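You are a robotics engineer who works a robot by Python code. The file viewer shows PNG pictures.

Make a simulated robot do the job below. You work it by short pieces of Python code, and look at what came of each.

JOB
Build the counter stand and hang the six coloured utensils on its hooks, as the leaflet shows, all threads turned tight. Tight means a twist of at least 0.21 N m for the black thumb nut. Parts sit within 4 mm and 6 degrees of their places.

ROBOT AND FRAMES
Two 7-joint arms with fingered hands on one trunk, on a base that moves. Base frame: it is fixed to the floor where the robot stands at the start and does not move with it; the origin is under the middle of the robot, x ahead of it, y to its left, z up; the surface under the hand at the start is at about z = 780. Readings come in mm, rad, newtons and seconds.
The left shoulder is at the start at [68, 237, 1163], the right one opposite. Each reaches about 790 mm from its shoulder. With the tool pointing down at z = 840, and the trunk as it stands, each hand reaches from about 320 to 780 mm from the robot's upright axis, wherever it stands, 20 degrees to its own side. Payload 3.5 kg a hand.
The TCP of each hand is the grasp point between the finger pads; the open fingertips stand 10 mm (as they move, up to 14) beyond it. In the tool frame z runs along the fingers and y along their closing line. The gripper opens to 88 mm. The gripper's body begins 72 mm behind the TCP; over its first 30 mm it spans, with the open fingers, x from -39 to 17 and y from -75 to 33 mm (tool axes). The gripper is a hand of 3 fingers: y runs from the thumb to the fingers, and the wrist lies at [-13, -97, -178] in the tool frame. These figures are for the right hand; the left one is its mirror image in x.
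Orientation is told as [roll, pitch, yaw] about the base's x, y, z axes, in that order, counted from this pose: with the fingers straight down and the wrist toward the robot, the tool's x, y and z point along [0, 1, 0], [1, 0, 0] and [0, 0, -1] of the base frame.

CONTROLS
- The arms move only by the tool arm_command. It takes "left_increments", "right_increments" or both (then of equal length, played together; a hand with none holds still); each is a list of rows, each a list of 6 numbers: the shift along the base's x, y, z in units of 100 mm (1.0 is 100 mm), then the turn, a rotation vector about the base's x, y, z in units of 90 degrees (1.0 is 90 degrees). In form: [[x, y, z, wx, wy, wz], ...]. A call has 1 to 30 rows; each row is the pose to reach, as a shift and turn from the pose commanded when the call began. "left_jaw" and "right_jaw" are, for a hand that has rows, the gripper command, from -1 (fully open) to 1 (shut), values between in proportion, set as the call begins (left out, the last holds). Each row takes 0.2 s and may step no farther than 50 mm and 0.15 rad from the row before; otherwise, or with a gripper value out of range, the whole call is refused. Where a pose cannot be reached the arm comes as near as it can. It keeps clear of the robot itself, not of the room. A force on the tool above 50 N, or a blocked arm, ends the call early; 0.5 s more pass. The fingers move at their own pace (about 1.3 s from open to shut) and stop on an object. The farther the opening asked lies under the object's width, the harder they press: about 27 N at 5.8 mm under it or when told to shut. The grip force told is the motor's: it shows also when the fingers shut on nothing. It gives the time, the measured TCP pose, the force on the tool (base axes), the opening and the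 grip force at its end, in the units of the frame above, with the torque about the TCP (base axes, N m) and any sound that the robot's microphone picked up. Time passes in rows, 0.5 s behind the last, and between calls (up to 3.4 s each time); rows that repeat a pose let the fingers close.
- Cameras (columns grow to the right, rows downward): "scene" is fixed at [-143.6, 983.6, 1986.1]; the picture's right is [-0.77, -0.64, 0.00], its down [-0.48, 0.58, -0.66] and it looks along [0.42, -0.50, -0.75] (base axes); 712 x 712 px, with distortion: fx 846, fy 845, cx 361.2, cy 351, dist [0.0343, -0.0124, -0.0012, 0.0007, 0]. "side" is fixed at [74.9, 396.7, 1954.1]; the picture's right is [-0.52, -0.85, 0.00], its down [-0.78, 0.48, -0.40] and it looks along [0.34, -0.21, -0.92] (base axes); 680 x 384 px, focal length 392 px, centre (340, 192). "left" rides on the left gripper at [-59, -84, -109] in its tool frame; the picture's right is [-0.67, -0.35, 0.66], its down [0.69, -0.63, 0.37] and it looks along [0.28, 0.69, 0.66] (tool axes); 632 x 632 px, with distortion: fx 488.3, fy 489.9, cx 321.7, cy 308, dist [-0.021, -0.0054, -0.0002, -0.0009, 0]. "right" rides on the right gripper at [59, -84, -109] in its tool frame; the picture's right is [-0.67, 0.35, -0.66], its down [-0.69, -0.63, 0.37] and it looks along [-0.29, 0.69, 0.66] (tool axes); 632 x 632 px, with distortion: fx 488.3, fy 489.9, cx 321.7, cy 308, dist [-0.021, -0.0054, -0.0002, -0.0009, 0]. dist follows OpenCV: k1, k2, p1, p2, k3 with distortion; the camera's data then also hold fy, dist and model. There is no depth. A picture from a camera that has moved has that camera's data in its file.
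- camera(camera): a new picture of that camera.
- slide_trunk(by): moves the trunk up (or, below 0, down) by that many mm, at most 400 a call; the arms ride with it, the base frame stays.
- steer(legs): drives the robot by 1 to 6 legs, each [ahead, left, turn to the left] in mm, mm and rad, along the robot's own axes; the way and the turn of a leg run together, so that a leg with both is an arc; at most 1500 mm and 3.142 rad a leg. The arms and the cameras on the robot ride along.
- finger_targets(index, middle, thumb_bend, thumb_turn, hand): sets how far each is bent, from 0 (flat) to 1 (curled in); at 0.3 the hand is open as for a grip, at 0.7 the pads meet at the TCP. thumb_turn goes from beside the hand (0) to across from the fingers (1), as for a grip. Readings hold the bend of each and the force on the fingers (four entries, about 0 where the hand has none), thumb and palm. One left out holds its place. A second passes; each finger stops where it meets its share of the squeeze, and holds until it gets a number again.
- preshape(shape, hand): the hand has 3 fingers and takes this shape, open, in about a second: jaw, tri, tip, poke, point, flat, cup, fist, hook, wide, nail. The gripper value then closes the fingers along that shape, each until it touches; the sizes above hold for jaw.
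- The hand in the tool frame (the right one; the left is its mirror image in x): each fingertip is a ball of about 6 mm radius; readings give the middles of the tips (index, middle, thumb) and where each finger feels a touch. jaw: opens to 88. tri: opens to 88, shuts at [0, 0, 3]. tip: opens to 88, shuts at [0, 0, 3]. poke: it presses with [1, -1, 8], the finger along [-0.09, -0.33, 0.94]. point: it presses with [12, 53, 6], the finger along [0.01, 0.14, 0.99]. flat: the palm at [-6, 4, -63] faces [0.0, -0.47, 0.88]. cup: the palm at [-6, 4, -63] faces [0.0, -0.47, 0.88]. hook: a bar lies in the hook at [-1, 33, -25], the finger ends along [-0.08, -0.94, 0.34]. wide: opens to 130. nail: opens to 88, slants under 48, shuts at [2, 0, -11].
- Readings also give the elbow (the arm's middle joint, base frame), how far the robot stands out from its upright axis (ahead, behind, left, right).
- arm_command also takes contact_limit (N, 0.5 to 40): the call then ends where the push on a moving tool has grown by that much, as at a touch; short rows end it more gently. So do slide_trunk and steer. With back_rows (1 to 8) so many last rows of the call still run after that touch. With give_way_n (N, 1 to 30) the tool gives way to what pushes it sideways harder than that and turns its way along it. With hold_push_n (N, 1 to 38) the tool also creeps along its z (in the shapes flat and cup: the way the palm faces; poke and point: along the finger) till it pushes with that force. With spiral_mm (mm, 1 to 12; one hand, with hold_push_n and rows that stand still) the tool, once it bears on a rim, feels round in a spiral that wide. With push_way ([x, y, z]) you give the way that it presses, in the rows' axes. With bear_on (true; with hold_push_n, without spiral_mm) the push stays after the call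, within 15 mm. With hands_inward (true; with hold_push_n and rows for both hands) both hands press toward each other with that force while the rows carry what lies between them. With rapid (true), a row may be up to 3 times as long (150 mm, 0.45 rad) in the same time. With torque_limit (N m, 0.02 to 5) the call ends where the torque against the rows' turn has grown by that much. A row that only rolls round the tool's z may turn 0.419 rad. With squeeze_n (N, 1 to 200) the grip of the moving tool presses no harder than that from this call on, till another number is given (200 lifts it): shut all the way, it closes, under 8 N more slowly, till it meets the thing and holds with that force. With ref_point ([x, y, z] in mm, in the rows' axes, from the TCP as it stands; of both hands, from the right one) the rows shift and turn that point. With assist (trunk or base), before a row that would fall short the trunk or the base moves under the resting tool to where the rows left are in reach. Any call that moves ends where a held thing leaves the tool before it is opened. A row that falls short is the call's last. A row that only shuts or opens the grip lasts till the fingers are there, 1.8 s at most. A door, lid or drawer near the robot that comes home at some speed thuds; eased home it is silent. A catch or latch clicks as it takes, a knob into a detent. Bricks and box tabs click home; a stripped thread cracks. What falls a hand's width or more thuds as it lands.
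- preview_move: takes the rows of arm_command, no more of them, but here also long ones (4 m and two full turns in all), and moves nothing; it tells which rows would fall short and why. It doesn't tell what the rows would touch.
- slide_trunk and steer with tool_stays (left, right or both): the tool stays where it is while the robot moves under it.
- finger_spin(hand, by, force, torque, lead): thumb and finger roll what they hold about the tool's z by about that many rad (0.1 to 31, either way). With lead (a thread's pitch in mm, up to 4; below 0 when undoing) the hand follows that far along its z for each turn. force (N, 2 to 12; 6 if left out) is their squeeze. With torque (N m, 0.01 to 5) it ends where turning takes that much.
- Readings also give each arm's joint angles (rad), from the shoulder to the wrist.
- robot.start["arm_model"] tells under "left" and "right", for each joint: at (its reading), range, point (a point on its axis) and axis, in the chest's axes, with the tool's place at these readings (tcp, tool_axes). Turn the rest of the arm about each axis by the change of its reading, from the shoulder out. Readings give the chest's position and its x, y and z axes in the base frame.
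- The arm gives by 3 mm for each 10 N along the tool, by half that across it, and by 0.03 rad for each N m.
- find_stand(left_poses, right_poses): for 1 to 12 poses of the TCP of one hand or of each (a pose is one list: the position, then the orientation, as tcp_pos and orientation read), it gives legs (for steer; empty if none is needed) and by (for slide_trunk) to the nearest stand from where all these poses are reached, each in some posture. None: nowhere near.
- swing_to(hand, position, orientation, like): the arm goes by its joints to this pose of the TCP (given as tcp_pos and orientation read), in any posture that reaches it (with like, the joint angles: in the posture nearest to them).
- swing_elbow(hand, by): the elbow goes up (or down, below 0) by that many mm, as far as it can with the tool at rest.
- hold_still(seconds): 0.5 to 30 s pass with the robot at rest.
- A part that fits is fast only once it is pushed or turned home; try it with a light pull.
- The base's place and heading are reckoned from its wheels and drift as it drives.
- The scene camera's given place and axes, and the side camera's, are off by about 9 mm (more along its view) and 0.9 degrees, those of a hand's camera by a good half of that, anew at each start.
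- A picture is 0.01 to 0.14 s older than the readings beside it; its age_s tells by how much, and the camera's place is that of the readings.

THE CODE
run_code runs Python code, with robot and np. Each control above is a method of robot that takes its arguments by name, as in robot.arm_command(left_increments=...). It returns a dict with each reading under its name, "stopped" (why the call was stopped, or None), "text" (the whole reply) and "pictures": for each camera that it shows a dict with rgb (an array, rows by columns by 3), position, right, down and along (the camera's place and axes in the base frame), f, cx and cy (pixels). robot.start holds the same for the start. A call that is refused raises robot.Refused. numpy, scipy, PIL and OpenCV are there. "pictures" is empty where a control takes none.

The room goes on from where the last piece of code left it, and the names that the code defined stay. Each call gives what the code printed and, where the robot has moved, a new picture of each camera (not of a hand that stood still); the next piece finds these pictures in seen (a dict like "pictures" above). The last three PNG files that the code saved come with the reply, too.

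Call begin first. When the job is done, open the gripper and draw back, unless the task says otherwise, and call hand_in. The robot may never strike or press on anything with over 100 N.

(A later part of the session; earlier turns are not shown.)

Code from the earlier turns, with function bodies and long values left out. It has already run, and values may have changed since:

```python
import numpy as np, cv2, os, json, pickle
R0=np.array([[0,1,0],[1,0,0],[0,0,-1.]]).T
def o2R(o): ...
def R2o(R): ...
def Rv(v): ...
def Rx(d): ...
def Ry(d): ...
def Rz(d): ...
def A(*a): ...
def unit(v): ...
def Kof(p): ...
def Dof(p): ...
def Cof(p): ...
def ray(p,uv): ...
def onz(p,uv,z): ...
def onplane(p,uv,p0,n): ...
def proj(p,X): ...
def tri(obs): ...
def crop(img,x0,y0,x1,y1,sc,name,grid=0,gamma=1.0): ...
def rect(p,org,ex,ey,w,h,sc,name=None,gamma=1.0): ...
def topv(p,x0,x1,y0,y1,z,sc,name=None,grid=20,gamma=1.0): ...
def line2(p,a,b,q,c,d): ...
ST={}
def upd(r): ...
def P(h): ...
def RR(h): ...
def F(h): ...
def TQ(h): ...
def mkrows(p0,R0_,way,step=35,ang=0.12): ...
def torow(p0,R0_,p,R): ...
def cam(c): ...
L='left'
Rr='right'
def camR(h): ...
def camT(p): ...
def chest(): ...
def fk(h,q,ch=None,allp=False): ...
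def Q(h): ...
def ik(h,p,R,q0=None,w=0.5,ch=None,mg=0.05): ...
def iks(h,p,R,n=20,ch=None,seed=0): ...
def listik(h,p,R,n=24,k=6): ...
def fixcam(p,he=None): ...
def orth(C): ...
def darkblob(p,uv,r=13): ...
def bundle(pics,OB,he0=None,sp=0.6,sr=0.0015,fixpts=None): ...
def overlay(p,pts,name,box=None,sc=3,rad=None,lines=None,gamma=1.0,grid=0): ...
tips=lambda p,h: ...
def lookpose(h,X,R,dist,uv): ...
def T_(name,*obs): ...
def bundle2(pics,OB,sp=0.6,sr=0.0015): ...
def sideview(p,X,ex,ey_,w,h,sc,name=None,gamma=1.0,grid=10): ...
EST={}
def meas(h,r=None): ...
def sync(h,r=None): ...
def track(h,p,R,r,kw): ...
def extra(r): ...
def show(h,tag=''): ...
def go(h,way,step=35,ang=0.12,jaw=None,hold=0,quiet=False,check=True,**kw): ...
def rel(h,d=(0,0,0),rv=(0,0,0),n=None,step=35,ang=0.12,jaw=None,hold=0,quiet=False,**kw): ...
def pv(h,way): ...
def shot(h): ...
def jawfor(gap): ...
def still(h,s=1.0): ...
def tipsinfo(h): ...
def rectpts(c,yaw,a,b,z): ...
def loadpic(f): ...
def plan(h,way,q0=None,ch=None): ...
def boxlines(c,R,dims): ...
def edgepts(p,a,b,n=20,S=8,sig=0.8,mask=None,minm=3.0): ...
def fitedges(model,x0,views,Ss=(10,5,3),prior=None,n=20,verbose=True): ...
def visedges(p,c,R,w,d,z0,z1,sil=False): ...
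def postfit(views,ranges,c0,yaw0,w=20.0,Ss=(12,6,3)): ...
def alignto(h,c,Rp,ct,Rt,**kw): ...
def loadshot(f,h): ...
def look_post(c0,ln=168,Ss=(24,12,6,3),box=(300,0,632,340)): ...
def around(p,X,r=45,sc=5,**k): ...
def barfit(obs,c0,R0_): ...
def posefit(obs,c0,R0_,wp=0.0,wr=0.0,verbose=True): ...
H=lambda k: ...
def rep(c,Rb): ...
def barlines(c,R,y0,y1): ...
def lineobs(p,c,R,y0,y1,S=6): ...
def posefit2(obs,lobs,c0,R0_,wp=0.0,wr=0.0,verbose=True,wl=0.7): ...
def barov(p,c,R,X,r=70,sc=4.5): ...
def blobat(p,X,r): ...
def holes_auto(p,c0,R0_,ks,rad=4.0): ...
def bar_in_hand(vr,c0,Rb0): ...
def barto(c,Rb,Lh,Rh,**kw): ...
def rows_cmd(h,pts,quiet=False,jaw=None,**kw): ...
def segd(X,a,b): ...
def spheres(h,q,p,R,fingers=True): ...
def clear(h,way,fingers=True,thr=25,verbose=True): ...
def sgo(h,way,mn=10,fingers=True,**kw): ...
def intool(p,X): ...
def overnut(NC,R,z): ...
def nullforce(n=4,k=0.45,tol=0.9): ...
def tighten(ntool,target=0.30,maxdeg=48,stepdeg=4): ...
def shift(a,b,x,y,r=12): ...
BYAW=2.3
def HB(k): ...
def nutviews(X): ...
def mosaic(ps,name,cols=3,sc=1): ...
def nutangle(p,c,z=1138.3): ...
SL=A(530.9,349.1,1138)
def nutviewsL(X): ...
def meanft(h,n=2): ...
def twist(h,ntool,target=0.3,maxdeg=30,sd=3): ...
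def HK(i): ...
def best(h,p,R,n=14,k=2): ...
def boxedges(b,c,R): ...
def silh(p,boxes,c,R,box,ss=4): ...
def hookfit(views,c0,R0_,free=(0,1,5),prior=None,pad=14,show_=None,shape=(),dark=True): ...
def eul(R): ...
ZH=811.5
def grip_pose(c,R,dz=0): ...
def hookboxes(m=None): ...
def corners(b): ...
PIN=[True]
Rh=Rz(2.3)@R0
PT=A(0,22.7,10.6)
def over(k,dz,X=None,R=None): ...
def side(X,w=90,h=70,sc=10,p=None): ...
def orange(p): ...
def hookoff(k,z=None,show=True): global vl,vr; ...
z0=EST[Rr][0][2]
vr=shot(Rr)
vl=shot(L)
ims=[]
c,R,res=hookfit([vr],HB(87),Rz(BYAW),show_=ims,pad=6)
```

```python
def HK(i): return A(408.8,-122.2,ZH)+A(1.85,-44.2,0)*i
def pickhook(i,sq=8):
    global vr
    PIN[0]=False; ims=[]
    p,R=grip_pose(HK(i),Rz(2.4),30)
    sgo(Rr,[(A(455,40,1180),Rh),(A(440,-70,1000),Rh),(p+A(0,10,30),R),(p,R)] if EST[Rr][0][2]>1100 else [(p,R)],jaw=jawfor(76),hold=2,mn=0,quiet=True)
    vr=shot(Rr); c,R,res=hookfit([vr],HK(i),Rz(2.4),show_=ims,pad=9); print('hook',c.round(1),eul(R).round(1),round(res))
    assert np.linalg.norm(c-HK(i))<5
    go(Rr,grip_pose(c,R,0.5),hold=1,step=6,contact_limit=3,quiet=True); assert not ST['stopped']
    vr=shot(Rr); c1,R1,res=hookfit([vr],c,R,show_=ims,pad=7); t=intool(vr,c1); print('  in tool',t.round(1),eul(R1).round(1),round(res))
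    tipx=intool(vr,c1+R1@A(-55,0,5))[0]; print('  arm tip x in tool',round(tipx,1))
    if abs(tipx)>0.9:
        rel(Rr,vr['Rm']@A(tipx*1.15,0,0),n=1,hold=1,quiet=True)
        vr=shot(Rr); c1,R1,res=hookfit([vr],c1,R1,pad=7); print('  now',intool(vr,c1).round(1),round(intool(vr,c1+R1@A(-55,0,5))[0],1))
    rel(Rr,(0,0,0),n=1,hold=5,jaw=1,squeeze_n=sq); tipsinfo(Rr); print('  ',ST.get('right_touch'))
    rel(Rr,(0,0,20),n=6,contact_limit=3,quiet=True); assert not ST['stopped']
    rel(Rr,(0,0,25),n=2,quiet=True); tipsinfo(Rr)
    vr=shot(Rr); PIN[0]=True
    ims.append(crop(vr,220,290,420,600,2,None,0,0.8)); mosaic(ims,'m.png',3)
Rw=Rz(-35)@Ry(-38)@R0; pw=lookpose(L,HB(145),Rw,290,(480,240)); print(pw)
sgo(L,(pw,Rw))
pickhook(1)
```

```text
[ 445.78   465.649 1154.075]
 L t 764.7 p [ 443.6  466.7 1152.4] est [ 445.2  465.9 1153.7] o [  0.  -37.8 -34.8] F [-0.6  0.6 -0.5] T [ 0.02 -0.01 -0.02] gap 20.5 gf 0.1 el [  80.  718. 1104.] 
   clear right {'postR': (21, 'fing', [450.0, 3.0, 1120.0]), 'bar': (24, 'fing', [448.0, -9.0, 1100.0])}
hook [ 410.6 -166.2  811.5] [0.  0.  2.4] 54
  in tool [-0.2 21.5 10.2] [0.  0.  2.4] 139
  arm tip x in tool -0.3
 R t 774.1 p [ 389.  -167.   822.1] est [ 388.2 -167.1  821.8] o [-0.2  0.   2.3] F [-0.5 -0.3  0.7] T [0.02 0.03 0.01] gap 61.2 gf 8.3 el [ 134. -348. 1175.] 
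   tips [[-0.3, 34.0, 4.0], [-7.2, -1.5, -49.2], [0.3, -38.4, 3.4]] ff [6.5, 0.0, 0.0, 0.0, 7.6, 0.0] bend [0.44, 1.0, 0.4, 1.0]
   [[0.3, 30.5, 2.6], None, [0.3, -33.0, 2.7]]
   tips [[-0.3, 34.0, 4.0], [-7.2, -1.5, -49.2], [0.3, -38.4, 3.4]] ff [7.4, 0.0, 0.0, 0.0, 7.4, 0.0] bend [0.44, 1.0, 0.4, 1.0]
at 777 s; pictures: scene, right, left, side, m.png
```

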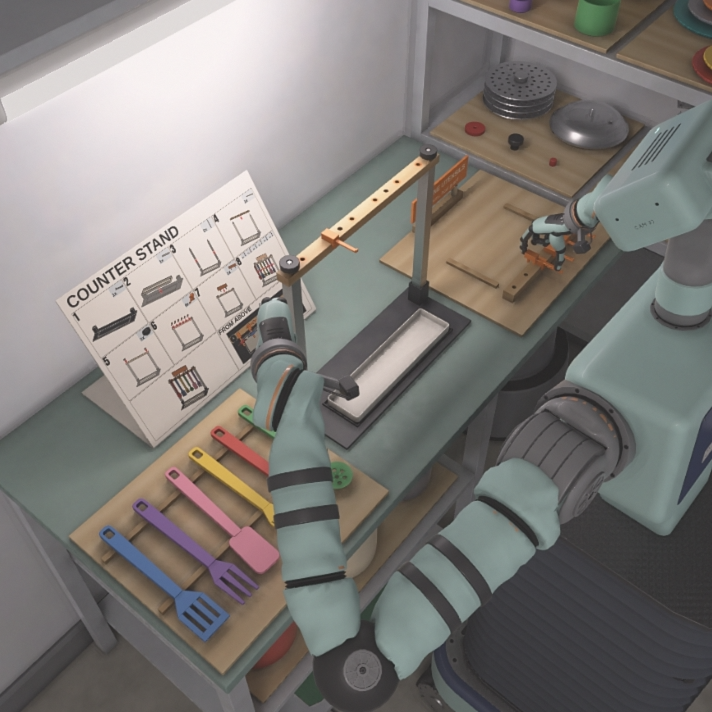

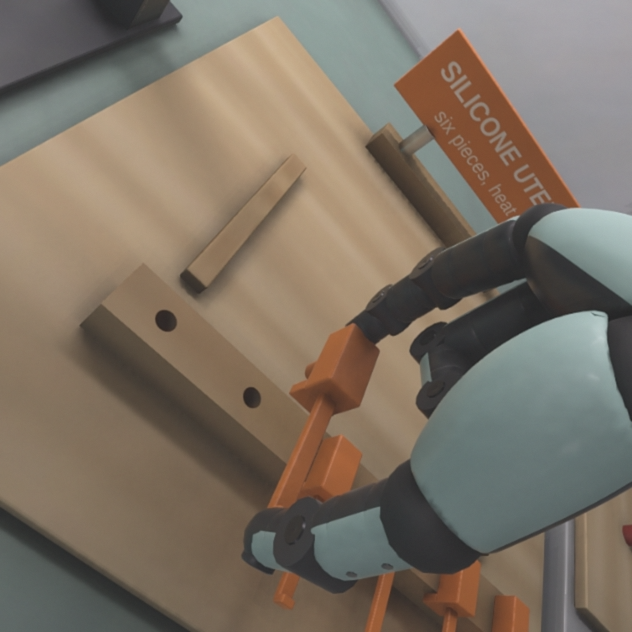

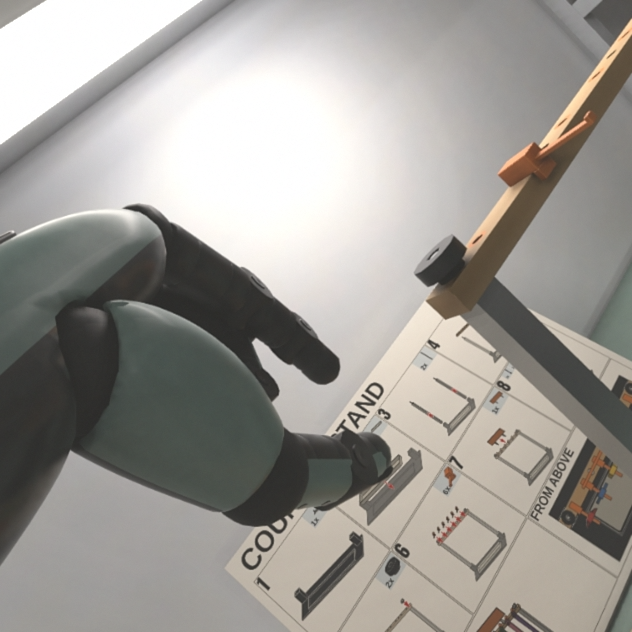

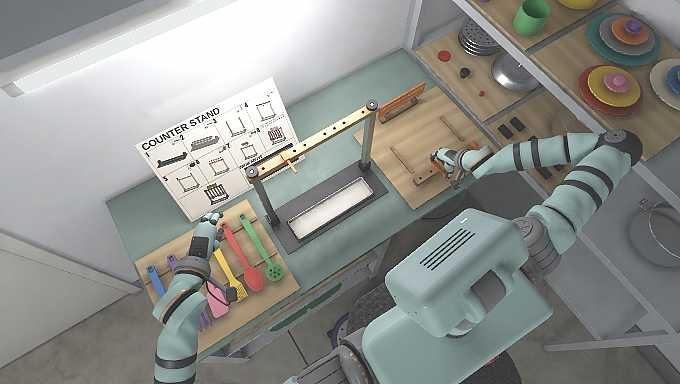

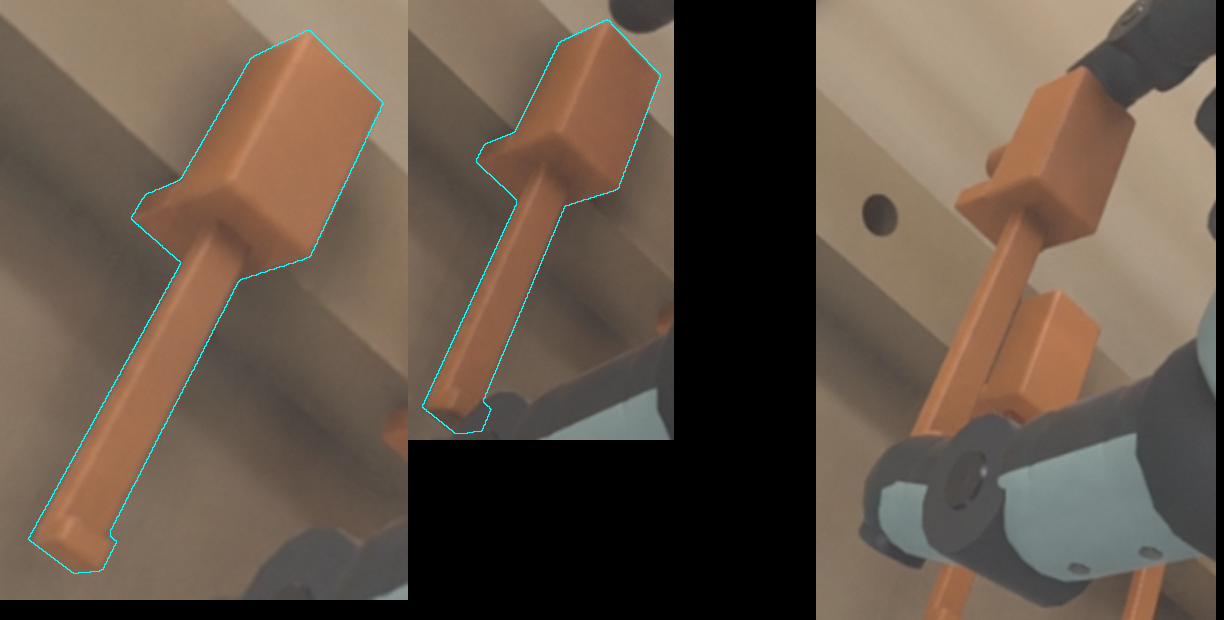

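```python
def holeblob(p,uv,r=9):
    g=cv2.GaussianBlur(p['rgb'].astype(np.float32),(0,0),0.6).sum(2); u,v=int(round(uv[0])),int(round(uv[1]))
    w=g[v-r:v+r+1,u-r:u+r+1]; Y,X_=np.mgrid[-r:r+1,-r:r+1]
    sub=np.where(X_**2+Y**2<=16,w,1e9); iy,ix=np.unravel_index(np.argmin(sub),w.shape); lo=w[iy,ix]; th=lo+0.45*(np.percentile(w,80)-lo)
    n,lab=cv2.connectedComponents((w<th).astype(np.uint8)); m=lab==lab[iy,ix]; ww=(th-w)*m
    return A(u+(X_*ww).sum()/ww.sum(),v+(Y*ww).sum()/ww.sum()),int(m.sum())
HS={}
def measure(k,first):
    global vr,vl
    vr=shot(Rr); vl=shot(L); vr['th']=0.062; vr['tw']=0.04; vl['nofing']=0; ims=[]
    c0=vr['tcp']+vr['Rm']@PT
    cl,Rl_,res=hookfit([vl],c0,Rz(BYAW),free=(0,2,4),show_=ims,pad=5,prior=[3,3,3,1,1,1])
    if first: HS['ul'],n=holeblob(vl,proj(vl,HB(k))); print('  left hole px',HS['ul'].round(1),n)
    n=unit(np.r_[(vl['position']-HB(k))[:2],0]); ex=np.cross(A(0,0,1),n)
    Xl=onplane(vl,HS['ul'],HB(k),n); tl=onplane(vl,proj(vl,cl+Rl_@A(0,0,-13.5)),HB(k),n)
    dl=(Xl-tl)@ex; hgt=tl[2]-Xl[2]
    if first:
        c0[2]=1123.6+hgt+13.5; c0[2]=(c0[2]+(vr['tcp']+vr['Rm']@PT)[2])/2
        cr,Rr_,res=hookfit([vr],c0,Rl_,free=(0,1,3,5),show_=ims,pad=5,prior=[3,3,3,0.2,1,1])
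        tr=cr+Rr_@A(0,0,-13.5); HS['tip']=intool(vr,tr); print('  hook in tool',intool(vr,cr).round(1),eul(Rr_).round(1))
    tr=vr['tcp']+vr['Rm']@HS['tip']; zb=tr[2]-hgt
    ref={}
    for kk in HS['free']:
        uv=proj(vr,HB(kk))
        if (kk==k and not first) or abs(kk-k)>60 or not(20<uv[0]<400 and 20<uv[1]<612): continue
        if kk<k: continue
        ref[kk]=onz(vr,darkblob(vr,uv,13)[0],zb)+Rz(BYAW)@A(0,k-kk,0)
    for nm,kk in(('nutL',171.8),):
        if 0<kk-k<60:
            uv=proj(vr,HB(kk)+A(0,0,14.4)); q={'rgb':255-vr['rgb']}; ref[kk]=onz(vr,darkblob(q,uv,12)[0],zb+14.4)+Rz(BYAW)@A(0,k-kk,0)
    if first: HS['corr']={kk:ref[k]-X for kk,X in ref.items()}; X=ref[k]
    else:
        l=[X+HS['corr'][kk] for kk,X in ref.items() if kk in HS['corr']]; X=np.mean(l,0) if l else None
    if X is None: dr=np.zeros(3); d=ex*dl
    else: dr=X-tr; dr[2]=0; d=dr+ex*(dl-dr@ex)*0.7
    print('  height %.1f left offset %.1f (right cam says %.1f) right'%(hgt,dl,dr@ex),dr[:2].round(1),'use',d[:2].round(1),list(ref))
    mosaic([crop(vr,240,300,420,480,3.4,None,10,0.8),side(HB(k)+A(0,0,12),60,60,10)]+ims,'m.png',2)
    return d,hgt
HS['free']=[145,58,29,-29,-58,-87,-145]
def carry(k):
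    sgo(Rr,[(A(430,-110,960),Rh),(A(440,-60,1030),Rh),(A(455,40,1180),Rh),(over(k,45)[0]+A(-15,-30,0),Rh),over(k,45),over(k,31)],hold=1,step=30,mn=0,quiet=True); tipsinfo(Rr)
    d,hgt=measure(k,True); return d,hgt
d,hgt=carry(145)
```

```text
clear right {'postL': (15, 'tip', [509.0, 321.0, 1165.0]), 'shelf': (24, 'uarm', [397.0, -156.0, 886.0])}
   tips [[-0.3, 34.0, 4.0], [-7.2, -1.5, -49.2], [-0.2, -37.4, 3.2]] ff [7.2, 0.1, 0.0, 0.0, 7.1, 0.1] bend [0.44, 1.0, 0.41, 1.0]
  left hole px [477.6 237.9] 27
  hook in tool [-1.  23.4 10.9] [0.1 0.5 2.5]
  height 17.0 left offset 1.2 (right cam says 0.6) right [-1.  0.] use [-1.3 -0.3] [145, 171.8]
ex [-0.6 -0.8  0. ]
at 783 s; pictures: scene, right, side, m.png
```

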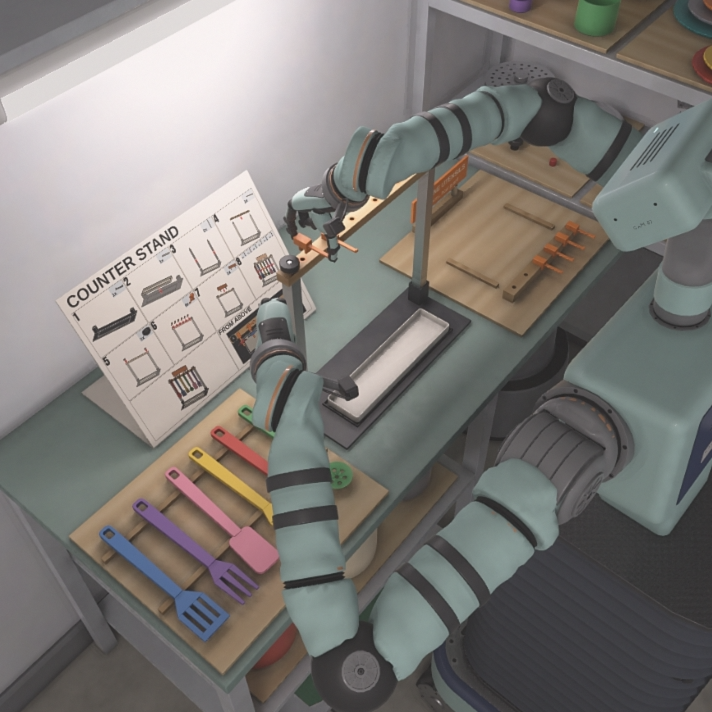

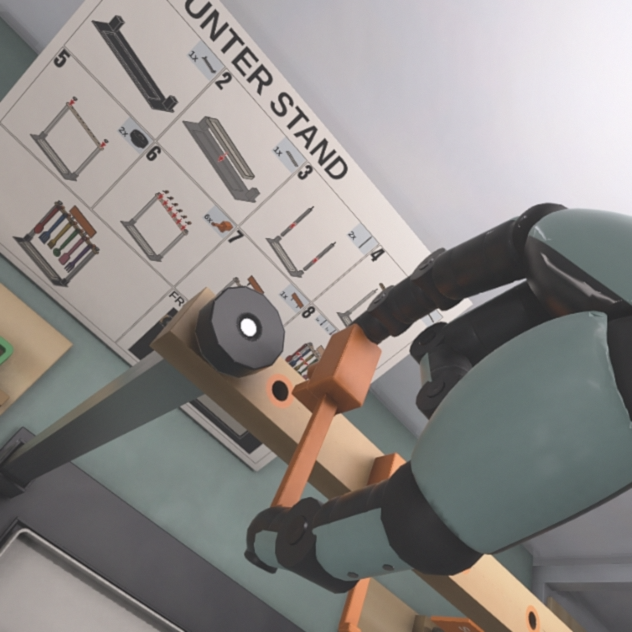

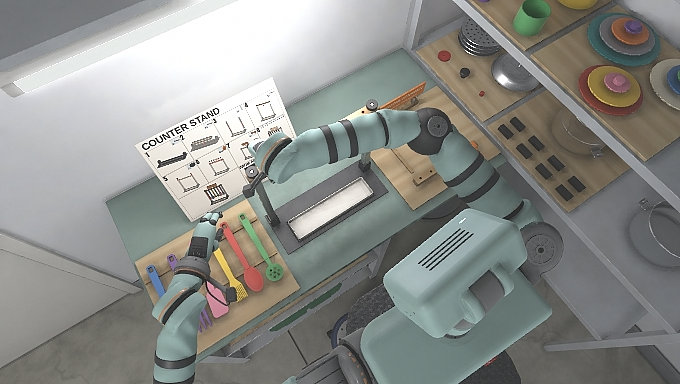

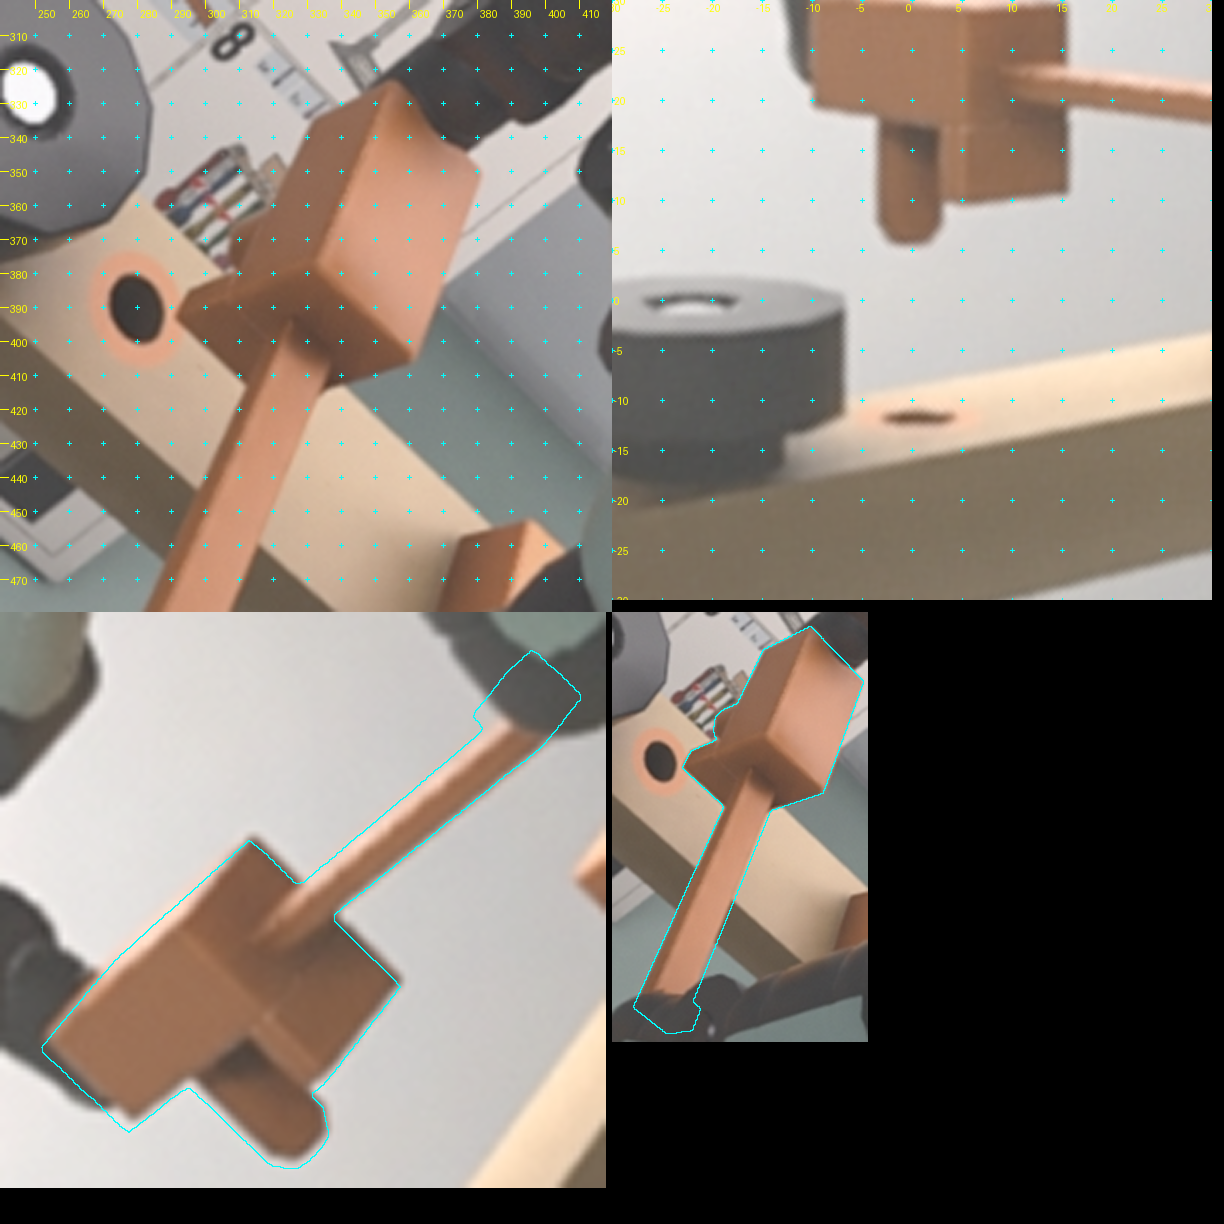

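```python
def approach(k,d,hgt):
    rel(Rr,d+A(0,0,-(hgt-5)),n=3,quiet=True)
    rel(Rr,(0,0,-3),n=3,hold=1,quiet=True,contact_limit=3)
    d,hgt=measure(k,False)
    for it in range(2):
        if np.linalg.norm(d)<0.8: break
        rel(Rr,d,n=1,hold=1,quiet=True); d,hgt=measure(k,False)
    return d,hgt
def insert(k,d,hgt):
    global vr,vl
    z0=EST[Rr][0][2]; n=int(hgt+15)
    rows_cmd(Rr,[(d[0]*0.7,d[1]*0.7,-(hgt+14.5)*i/n,0,0,0) for i in range(1,n+1)],contact_limit=3); tipsinfo(Rr)
    went=z0-P(Rr)[2]; print('went %.1f of %.1f'%(went,hgt+13.5))
    vr=shot(Rr); vl=shot(L)
    mosaic([crop(vr,240,300,420,480,3.4,None,10,0.8),side(HB(k)+A(0,0,12),60,60,10)],'a.png',2)
    return went>hgt+11.5
d,hgt=approach(145,d,hgt)
ok=insert(145,d,hgt) if np.linalg.norm(d)<1.2 else None; print(ok)
```

```text
height 2.9 left offset 0.3 (right cam says -0.7) right [1.1 0.1] use [ 0.7 -0.5] [171.8]
ex [-0.6 -0.8  0. ]
  height 2.8 left offset 0.3 (right cam says -0.6) right [1. 0.] use [ 0.6 -0.5] [171.8]
ex [-0.6 -0.8  0. ]
 R t 789.4 p [ 507.6  319.4 1134. ] est [ 507.6  319.4 1134. ] o [ 0.4 -0.1  2.3] F [0.3 1.8 0.8] T [ 0.   -0.03  0.03] gap 60.7 gf 7.8 el [ 341.   22. 1297.] STOP: stopped in row 17 (right hand): the force on the tool changed by as much as was asked; the commanded pose now lies on the row's line, as far along as 
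   | heard: snap
   tips [[-0.3, 34.0, 4.0], [-7.2, -1.5, -49.2], [-0.2, -37.4, 3.2]] ff [7.3, 0.0, 0.0, 0.0, 7.1, 0.0] bend [0.44, 1.0, 0.41, 1.0]
went 16.1 of 16.3
ex [-0.6 -0.8  0. ]
True
at 789 s; pictures: scene, right, side, m.png, a.png
```

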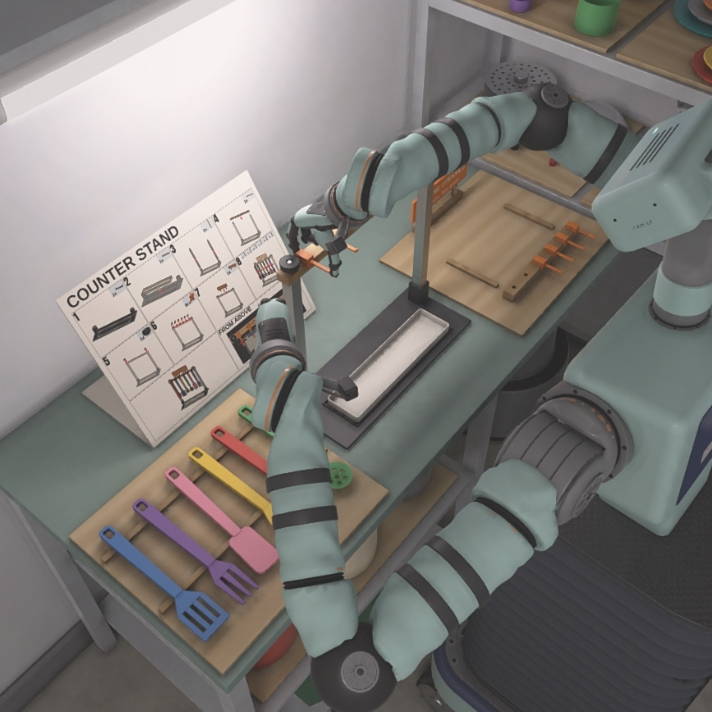

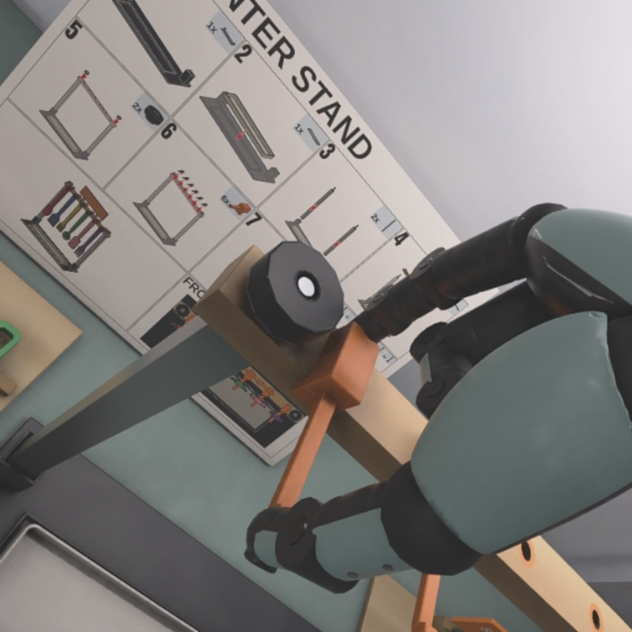

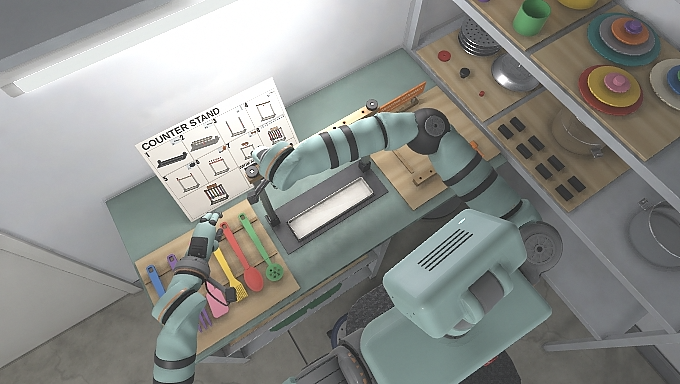

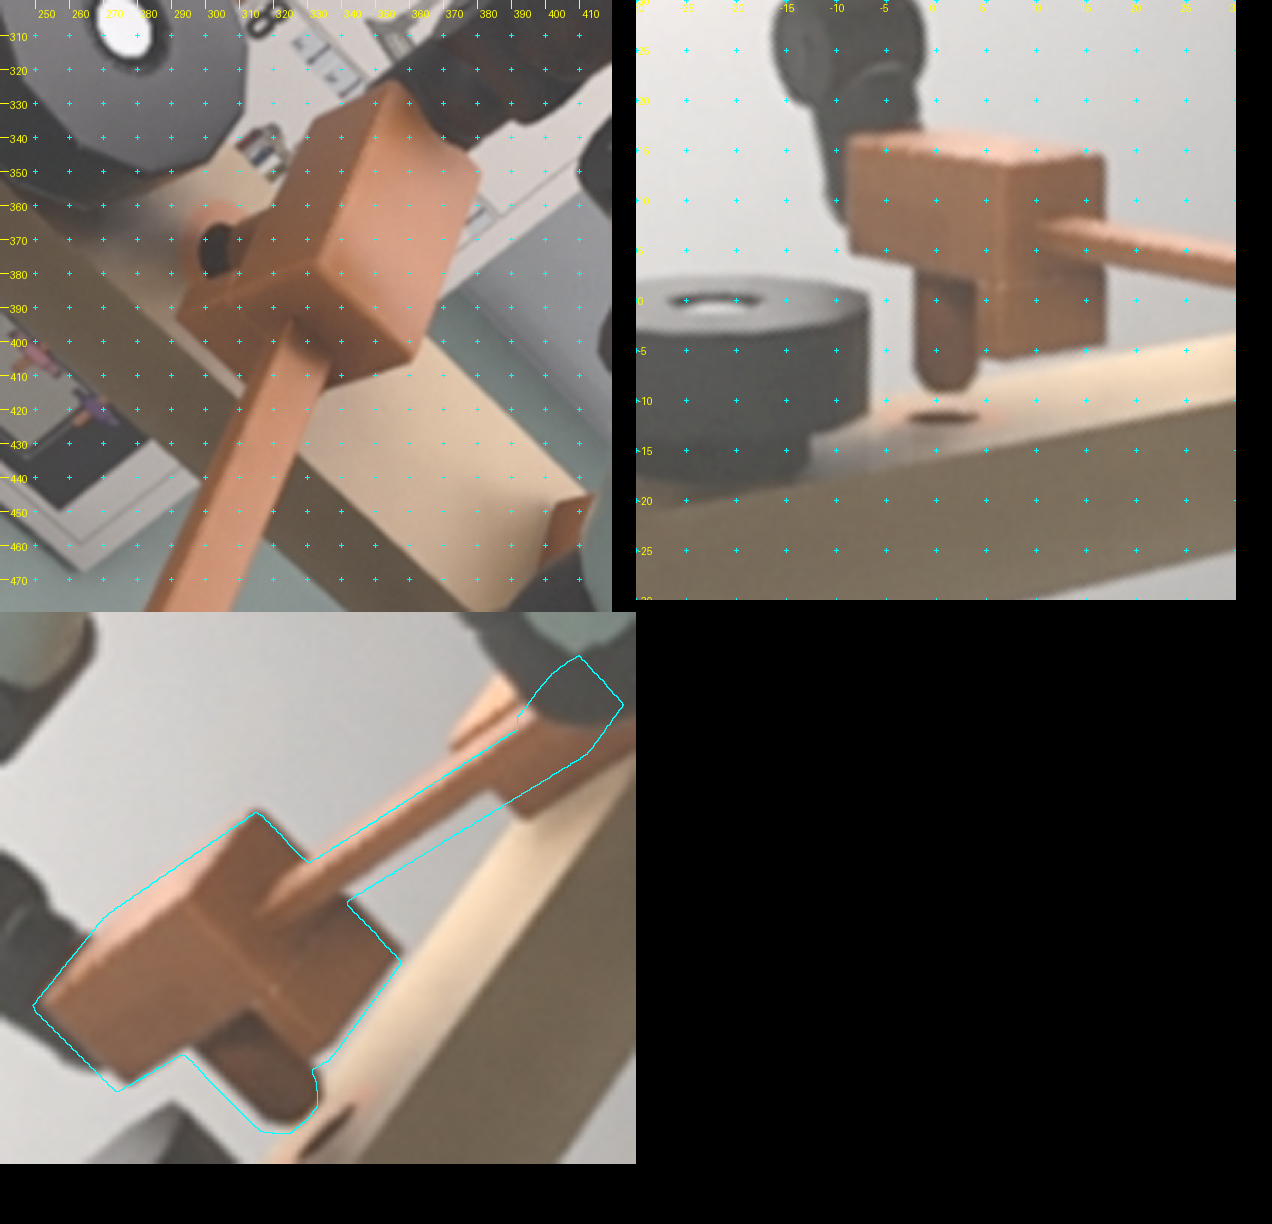

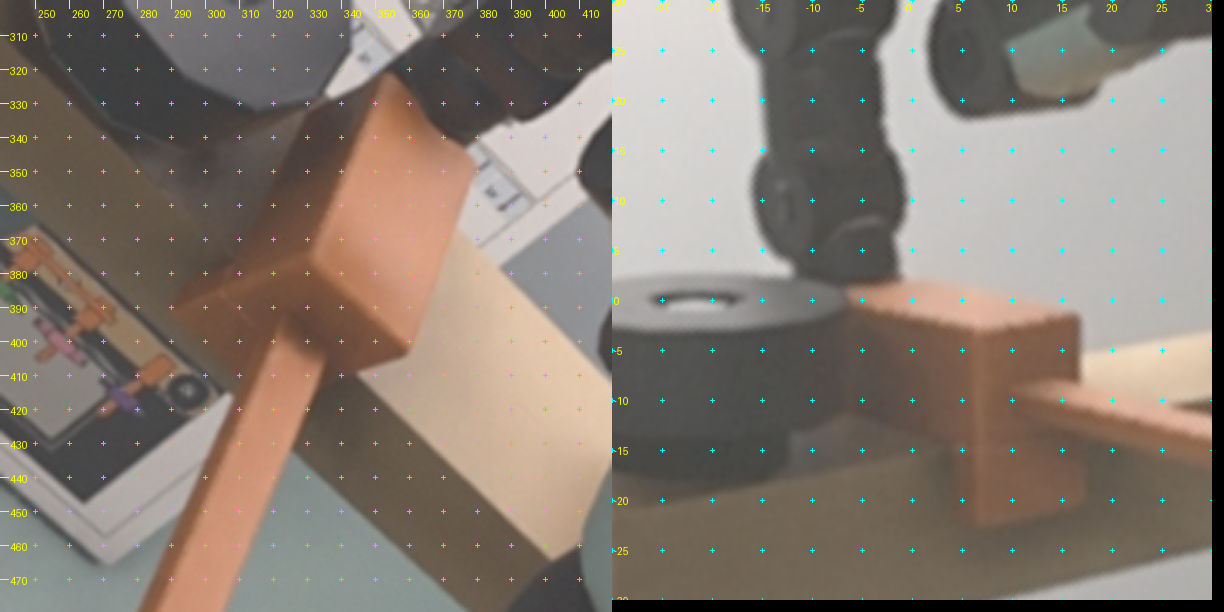

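```python
def release():
    rel(Rr,(0,0,0.3),n=1,hold=3,jaw=jawfor(76),quiet=True)
    rel(Rr,(0,0,40),n=4,quiet=True)
release()
def press(h,X,R,lim,depth=6,start=5):
    """closed fingertips press straight down on the point X"""
    go(h,(X+A(0,0,9+start),R),step=10,hold=1,quiet=True); z0=P(h)[2]
    r=rel(h,(0,0,-(start+depth)),n=int((start+depth)/0.6),contact_limit=lim); print('   went',round(z0-P(h)[2],1))
    return r
go(Rr,(HB(87)+A(-1.5,0,50),Rh),jaw=0.75,hold=5); tipsinfo(Rr)
press(Rr,HB(87)+A(-1.5,0,11.5),Rh,7)
vl=shot(L); vr=shot(Rr); mosaic([crop(vr,240,300,420,480,3.4,None,10,0.8),side(HB(87)+A(0,0,12),60,60,10)],'a.png',2)
rel(Rr,(0,0,25),n=3)
```

```text
R t 794.4 p [ 532.9  265.2 1175.8] est [ 532.8  264.5 1174.1] o [-0.2  0.1  2.3] F [ 0.9  0.7 -0.1] T [ 0.03  0.   -0.01] gap 13.2 gf 0.1 el [ 341.  -20. 1312.] 
   tips [[0.5, 10.8, 3.2], [-8.6, -2.4, -39.0], [0.5, -11.5, 2.6]] ff [0.0, 0.0, 0.0, 0.0, 0.0, 0.0] bend [0.66, 0.93, 0.64, 1.0]
 R t 798.6 p [ 533.5  264.5 1145.5] est [ 533.5  264.5 1145.5] o [-0.1  0.1  2.3] F [0.4 0.7 3.9] T [0.02 0.05 0.  ] gap 9.5 gf 0.0 el [ 349.  -24. 1299.] STOP: stopped in row 13 (right hand): the force on the tool changed by as much as was asked; the commanded pose now lies on the row's line, as far along as 
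   | heard: snap
   went 2.9
ex [-0.71 -0.71  0.  ]
 R t 799.6 p [ 533.2  265.  1171.3] est [ 533.4  264.6 1170.7] o [-0.2  0.1  2.3] F [-0.8 -0.1  0. ] T [-0.02  0.02  0.02] gap 12.8 gf 0.0 el [ 342.  -24. 1312.]
at 800 s; pictures: scene, right, side, a.png
```

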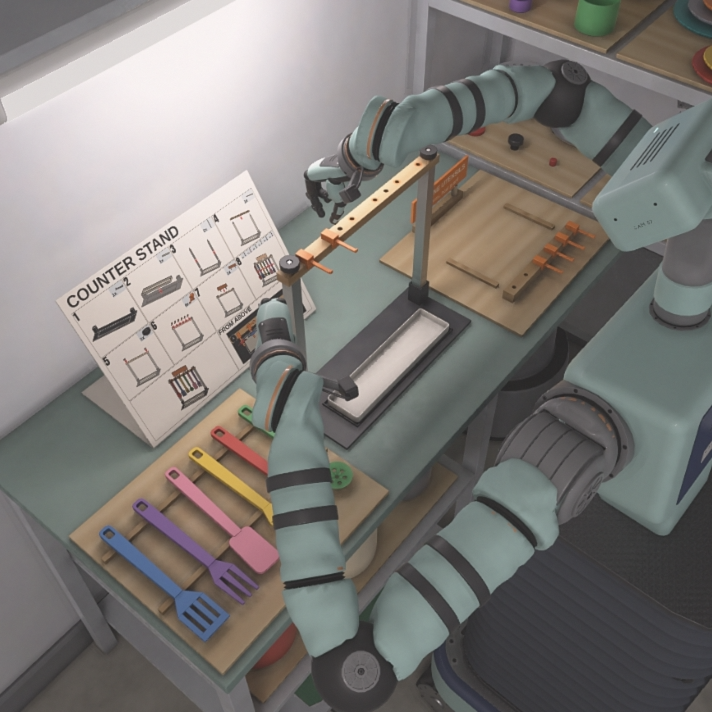

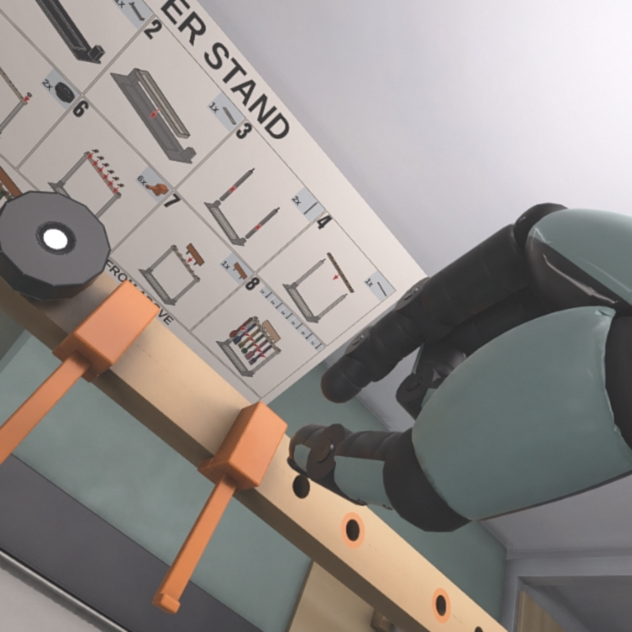

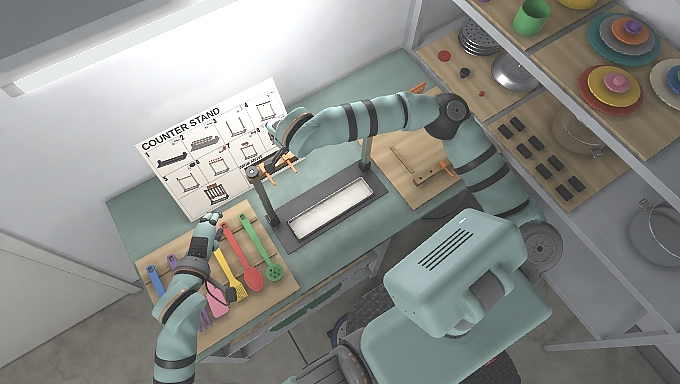

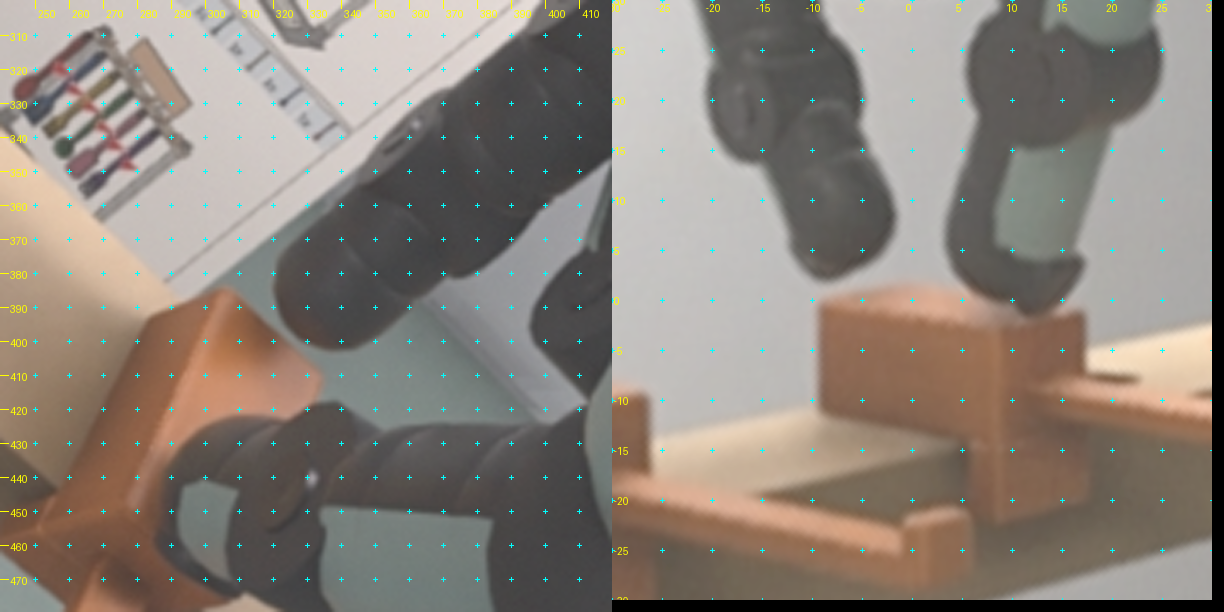

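```python
r=upd(robot.preshape(shape='poke',hand=Rr)); sync(Rr); tipsinfo(Rr)
Rp=Rz(15)@R0
v0=shot(L)
go(Rr,(SL+A(0,0,40),Rp),quiet=True)
press(Rr,SL+A(-0.5,0,0.4)-Rp@A(1,-1,0),Rp,15,depth=9,start=6); tipsinfo(Rr); print(meanft(Rr,2))
vl=shot(L); vr=shot(Rr); mosaic([side(SL,60,60,10,v0),side(SL,60,60,10)],'a.png',2)
```

```text
tips [[1.0, 5.1, 4.3], [-7.1, -2.7, -35.0], [9.3, 0.6, -31.5]] ff [0.0, 0.1, 0.1, 0.0, 0.1, 0.0] bend [0.67, 0.89, 1.0, 0.93]
 R t 809.8 p [ 531.1  349.1 1147.2] est [ 531.1  349.1 1147.2] o [-0.1 -0.2 14.9] F [-0.3 -0.5  3.3] T [-0.01  0.01  0.01] gap 0.2 gf 0.0 el [ 338.   45. 1280.] STOP: stopped in row 24 (right hand): the force on the tool changed by as much as was asked; the commanded pose now lies on the row's line, as far along as 
   went 5.7
   tips [[1.5, 3.9, 4.0], [-8.5, -2.9, -39.1], [4.5, -1.9, -33.3]] ff [3.8, 0.0, 0.0, 0.0, 0.1, 0.1] bend [0.68, 0.93, 1.0, 1.0]
(array([-0.3,  0.5,  2.3]), array([ 0.02, -0.02, -0.03]))
ex [-0.54 -0.84  0.  ]
ex [-0.54 -0.84  0.  ]
at 811 s; pictures: scene, right, side, a.png
```

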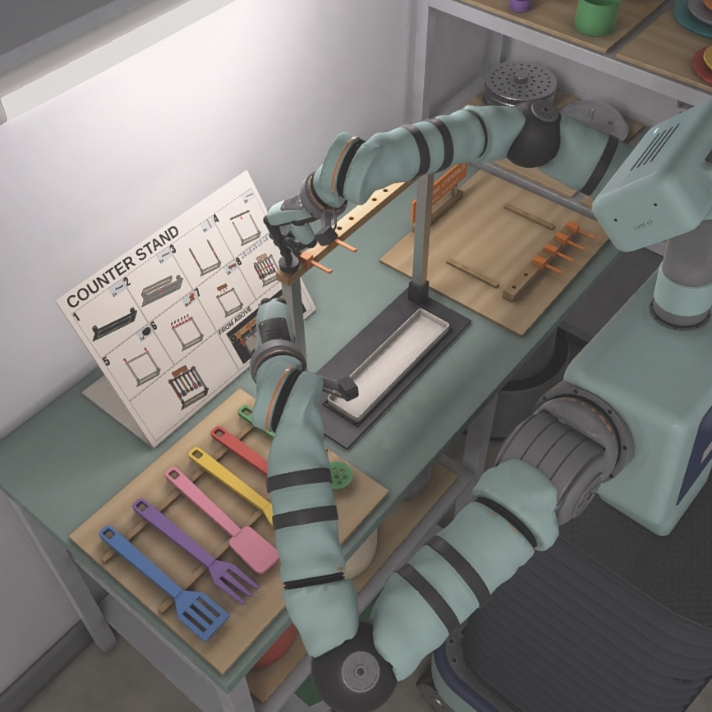

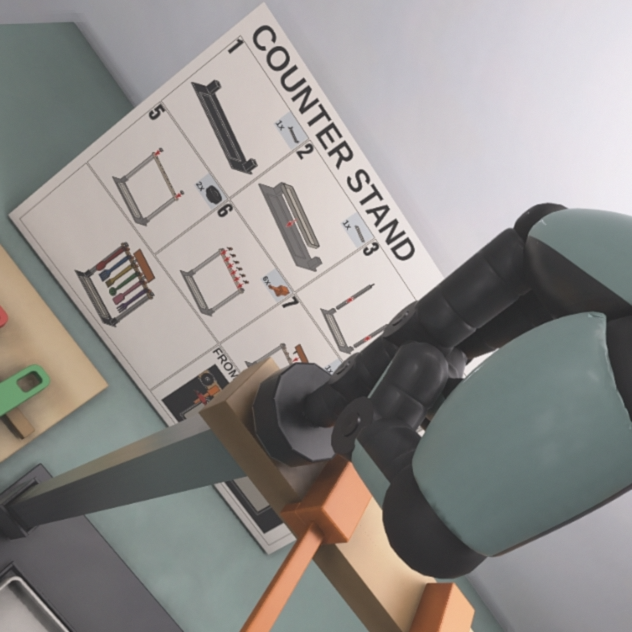

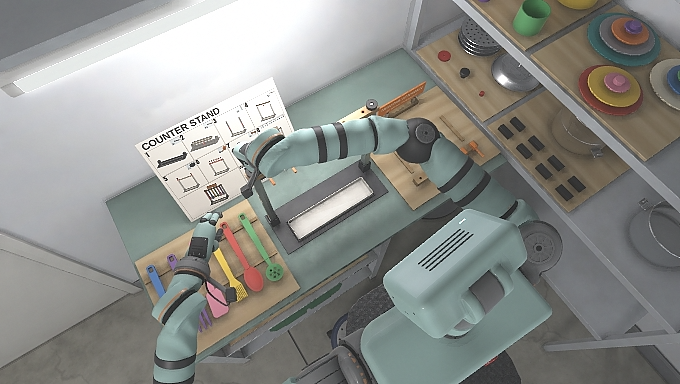

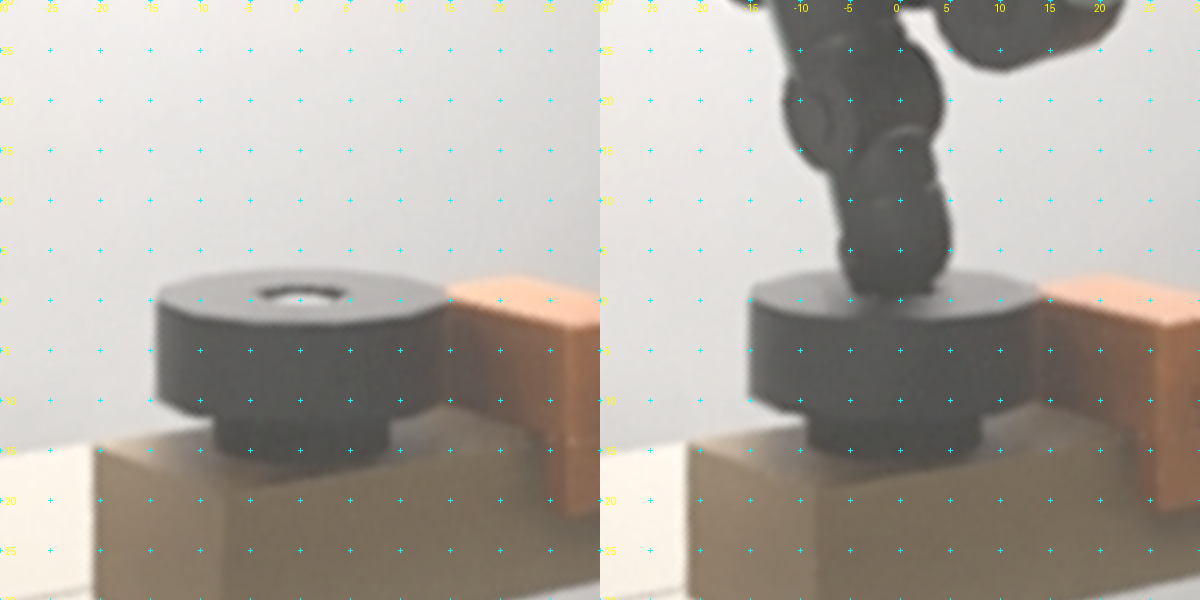

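```python
def ramp(h,target,maxd=12,sd=1.5):
    d=0
    while d<maxd:
        r=upd(robot.arm_command(**{h+'_increments':[[0,0,-sd/100,0,0,0]]})); d+=sd
        f=F(h); print(d,P(h).round(1),f,end=' '); extra(r); print()
        if r['stopped'] or f[2]>target or np.hypot(f[0],f[1])>3.5: break
    sync(h); return d
d=ramp(Rr,24)
vl=shot(L); mosaic([side(SL,60,60,10,v0),side(SL,60,60,10)],'a.png',2)
rel(Rr,(0,0,d+30),n=6)
```

```text
1.5 [ 530.9  347.6 1146.5] [-0.8  0.5  5.1] 
3.0 [ 530.8  347.1 1146.2] [0.1 1.1 8.2] 
4.5 [ 530.5  347.  1146. ] [ 0.   2.6 12.4] 
6.0 [ 530.7  346.9 1146.3] [-0.2  2.2 15.3] 
7.5 [ 530.7  346.9 1146.5] [ 0.7  1.4 20. ] 
9.0 [ 529.1  347.9 1146.4] [-0.5  3.  22. ] 
10.5 [ 527.9  347.8 1146. ] [-0.4  2.  25.5] 
ex [-0.54 -0.84  0.  ]
ex [-0.53 -0.85  0.  ]
 R t 816.2 p [ 532.2  347.8 1176.5] est [ 532.2  347.8 1176.5] o [ 0.2  0.2 15. ] F [-1.  -0.5  0.4] T [-0.02  0.   -0.01] gap 0.2 gf 0.1 el [ 334.   44. 1294.]
at 816 s; pictures: scene, right, side, a.png
```

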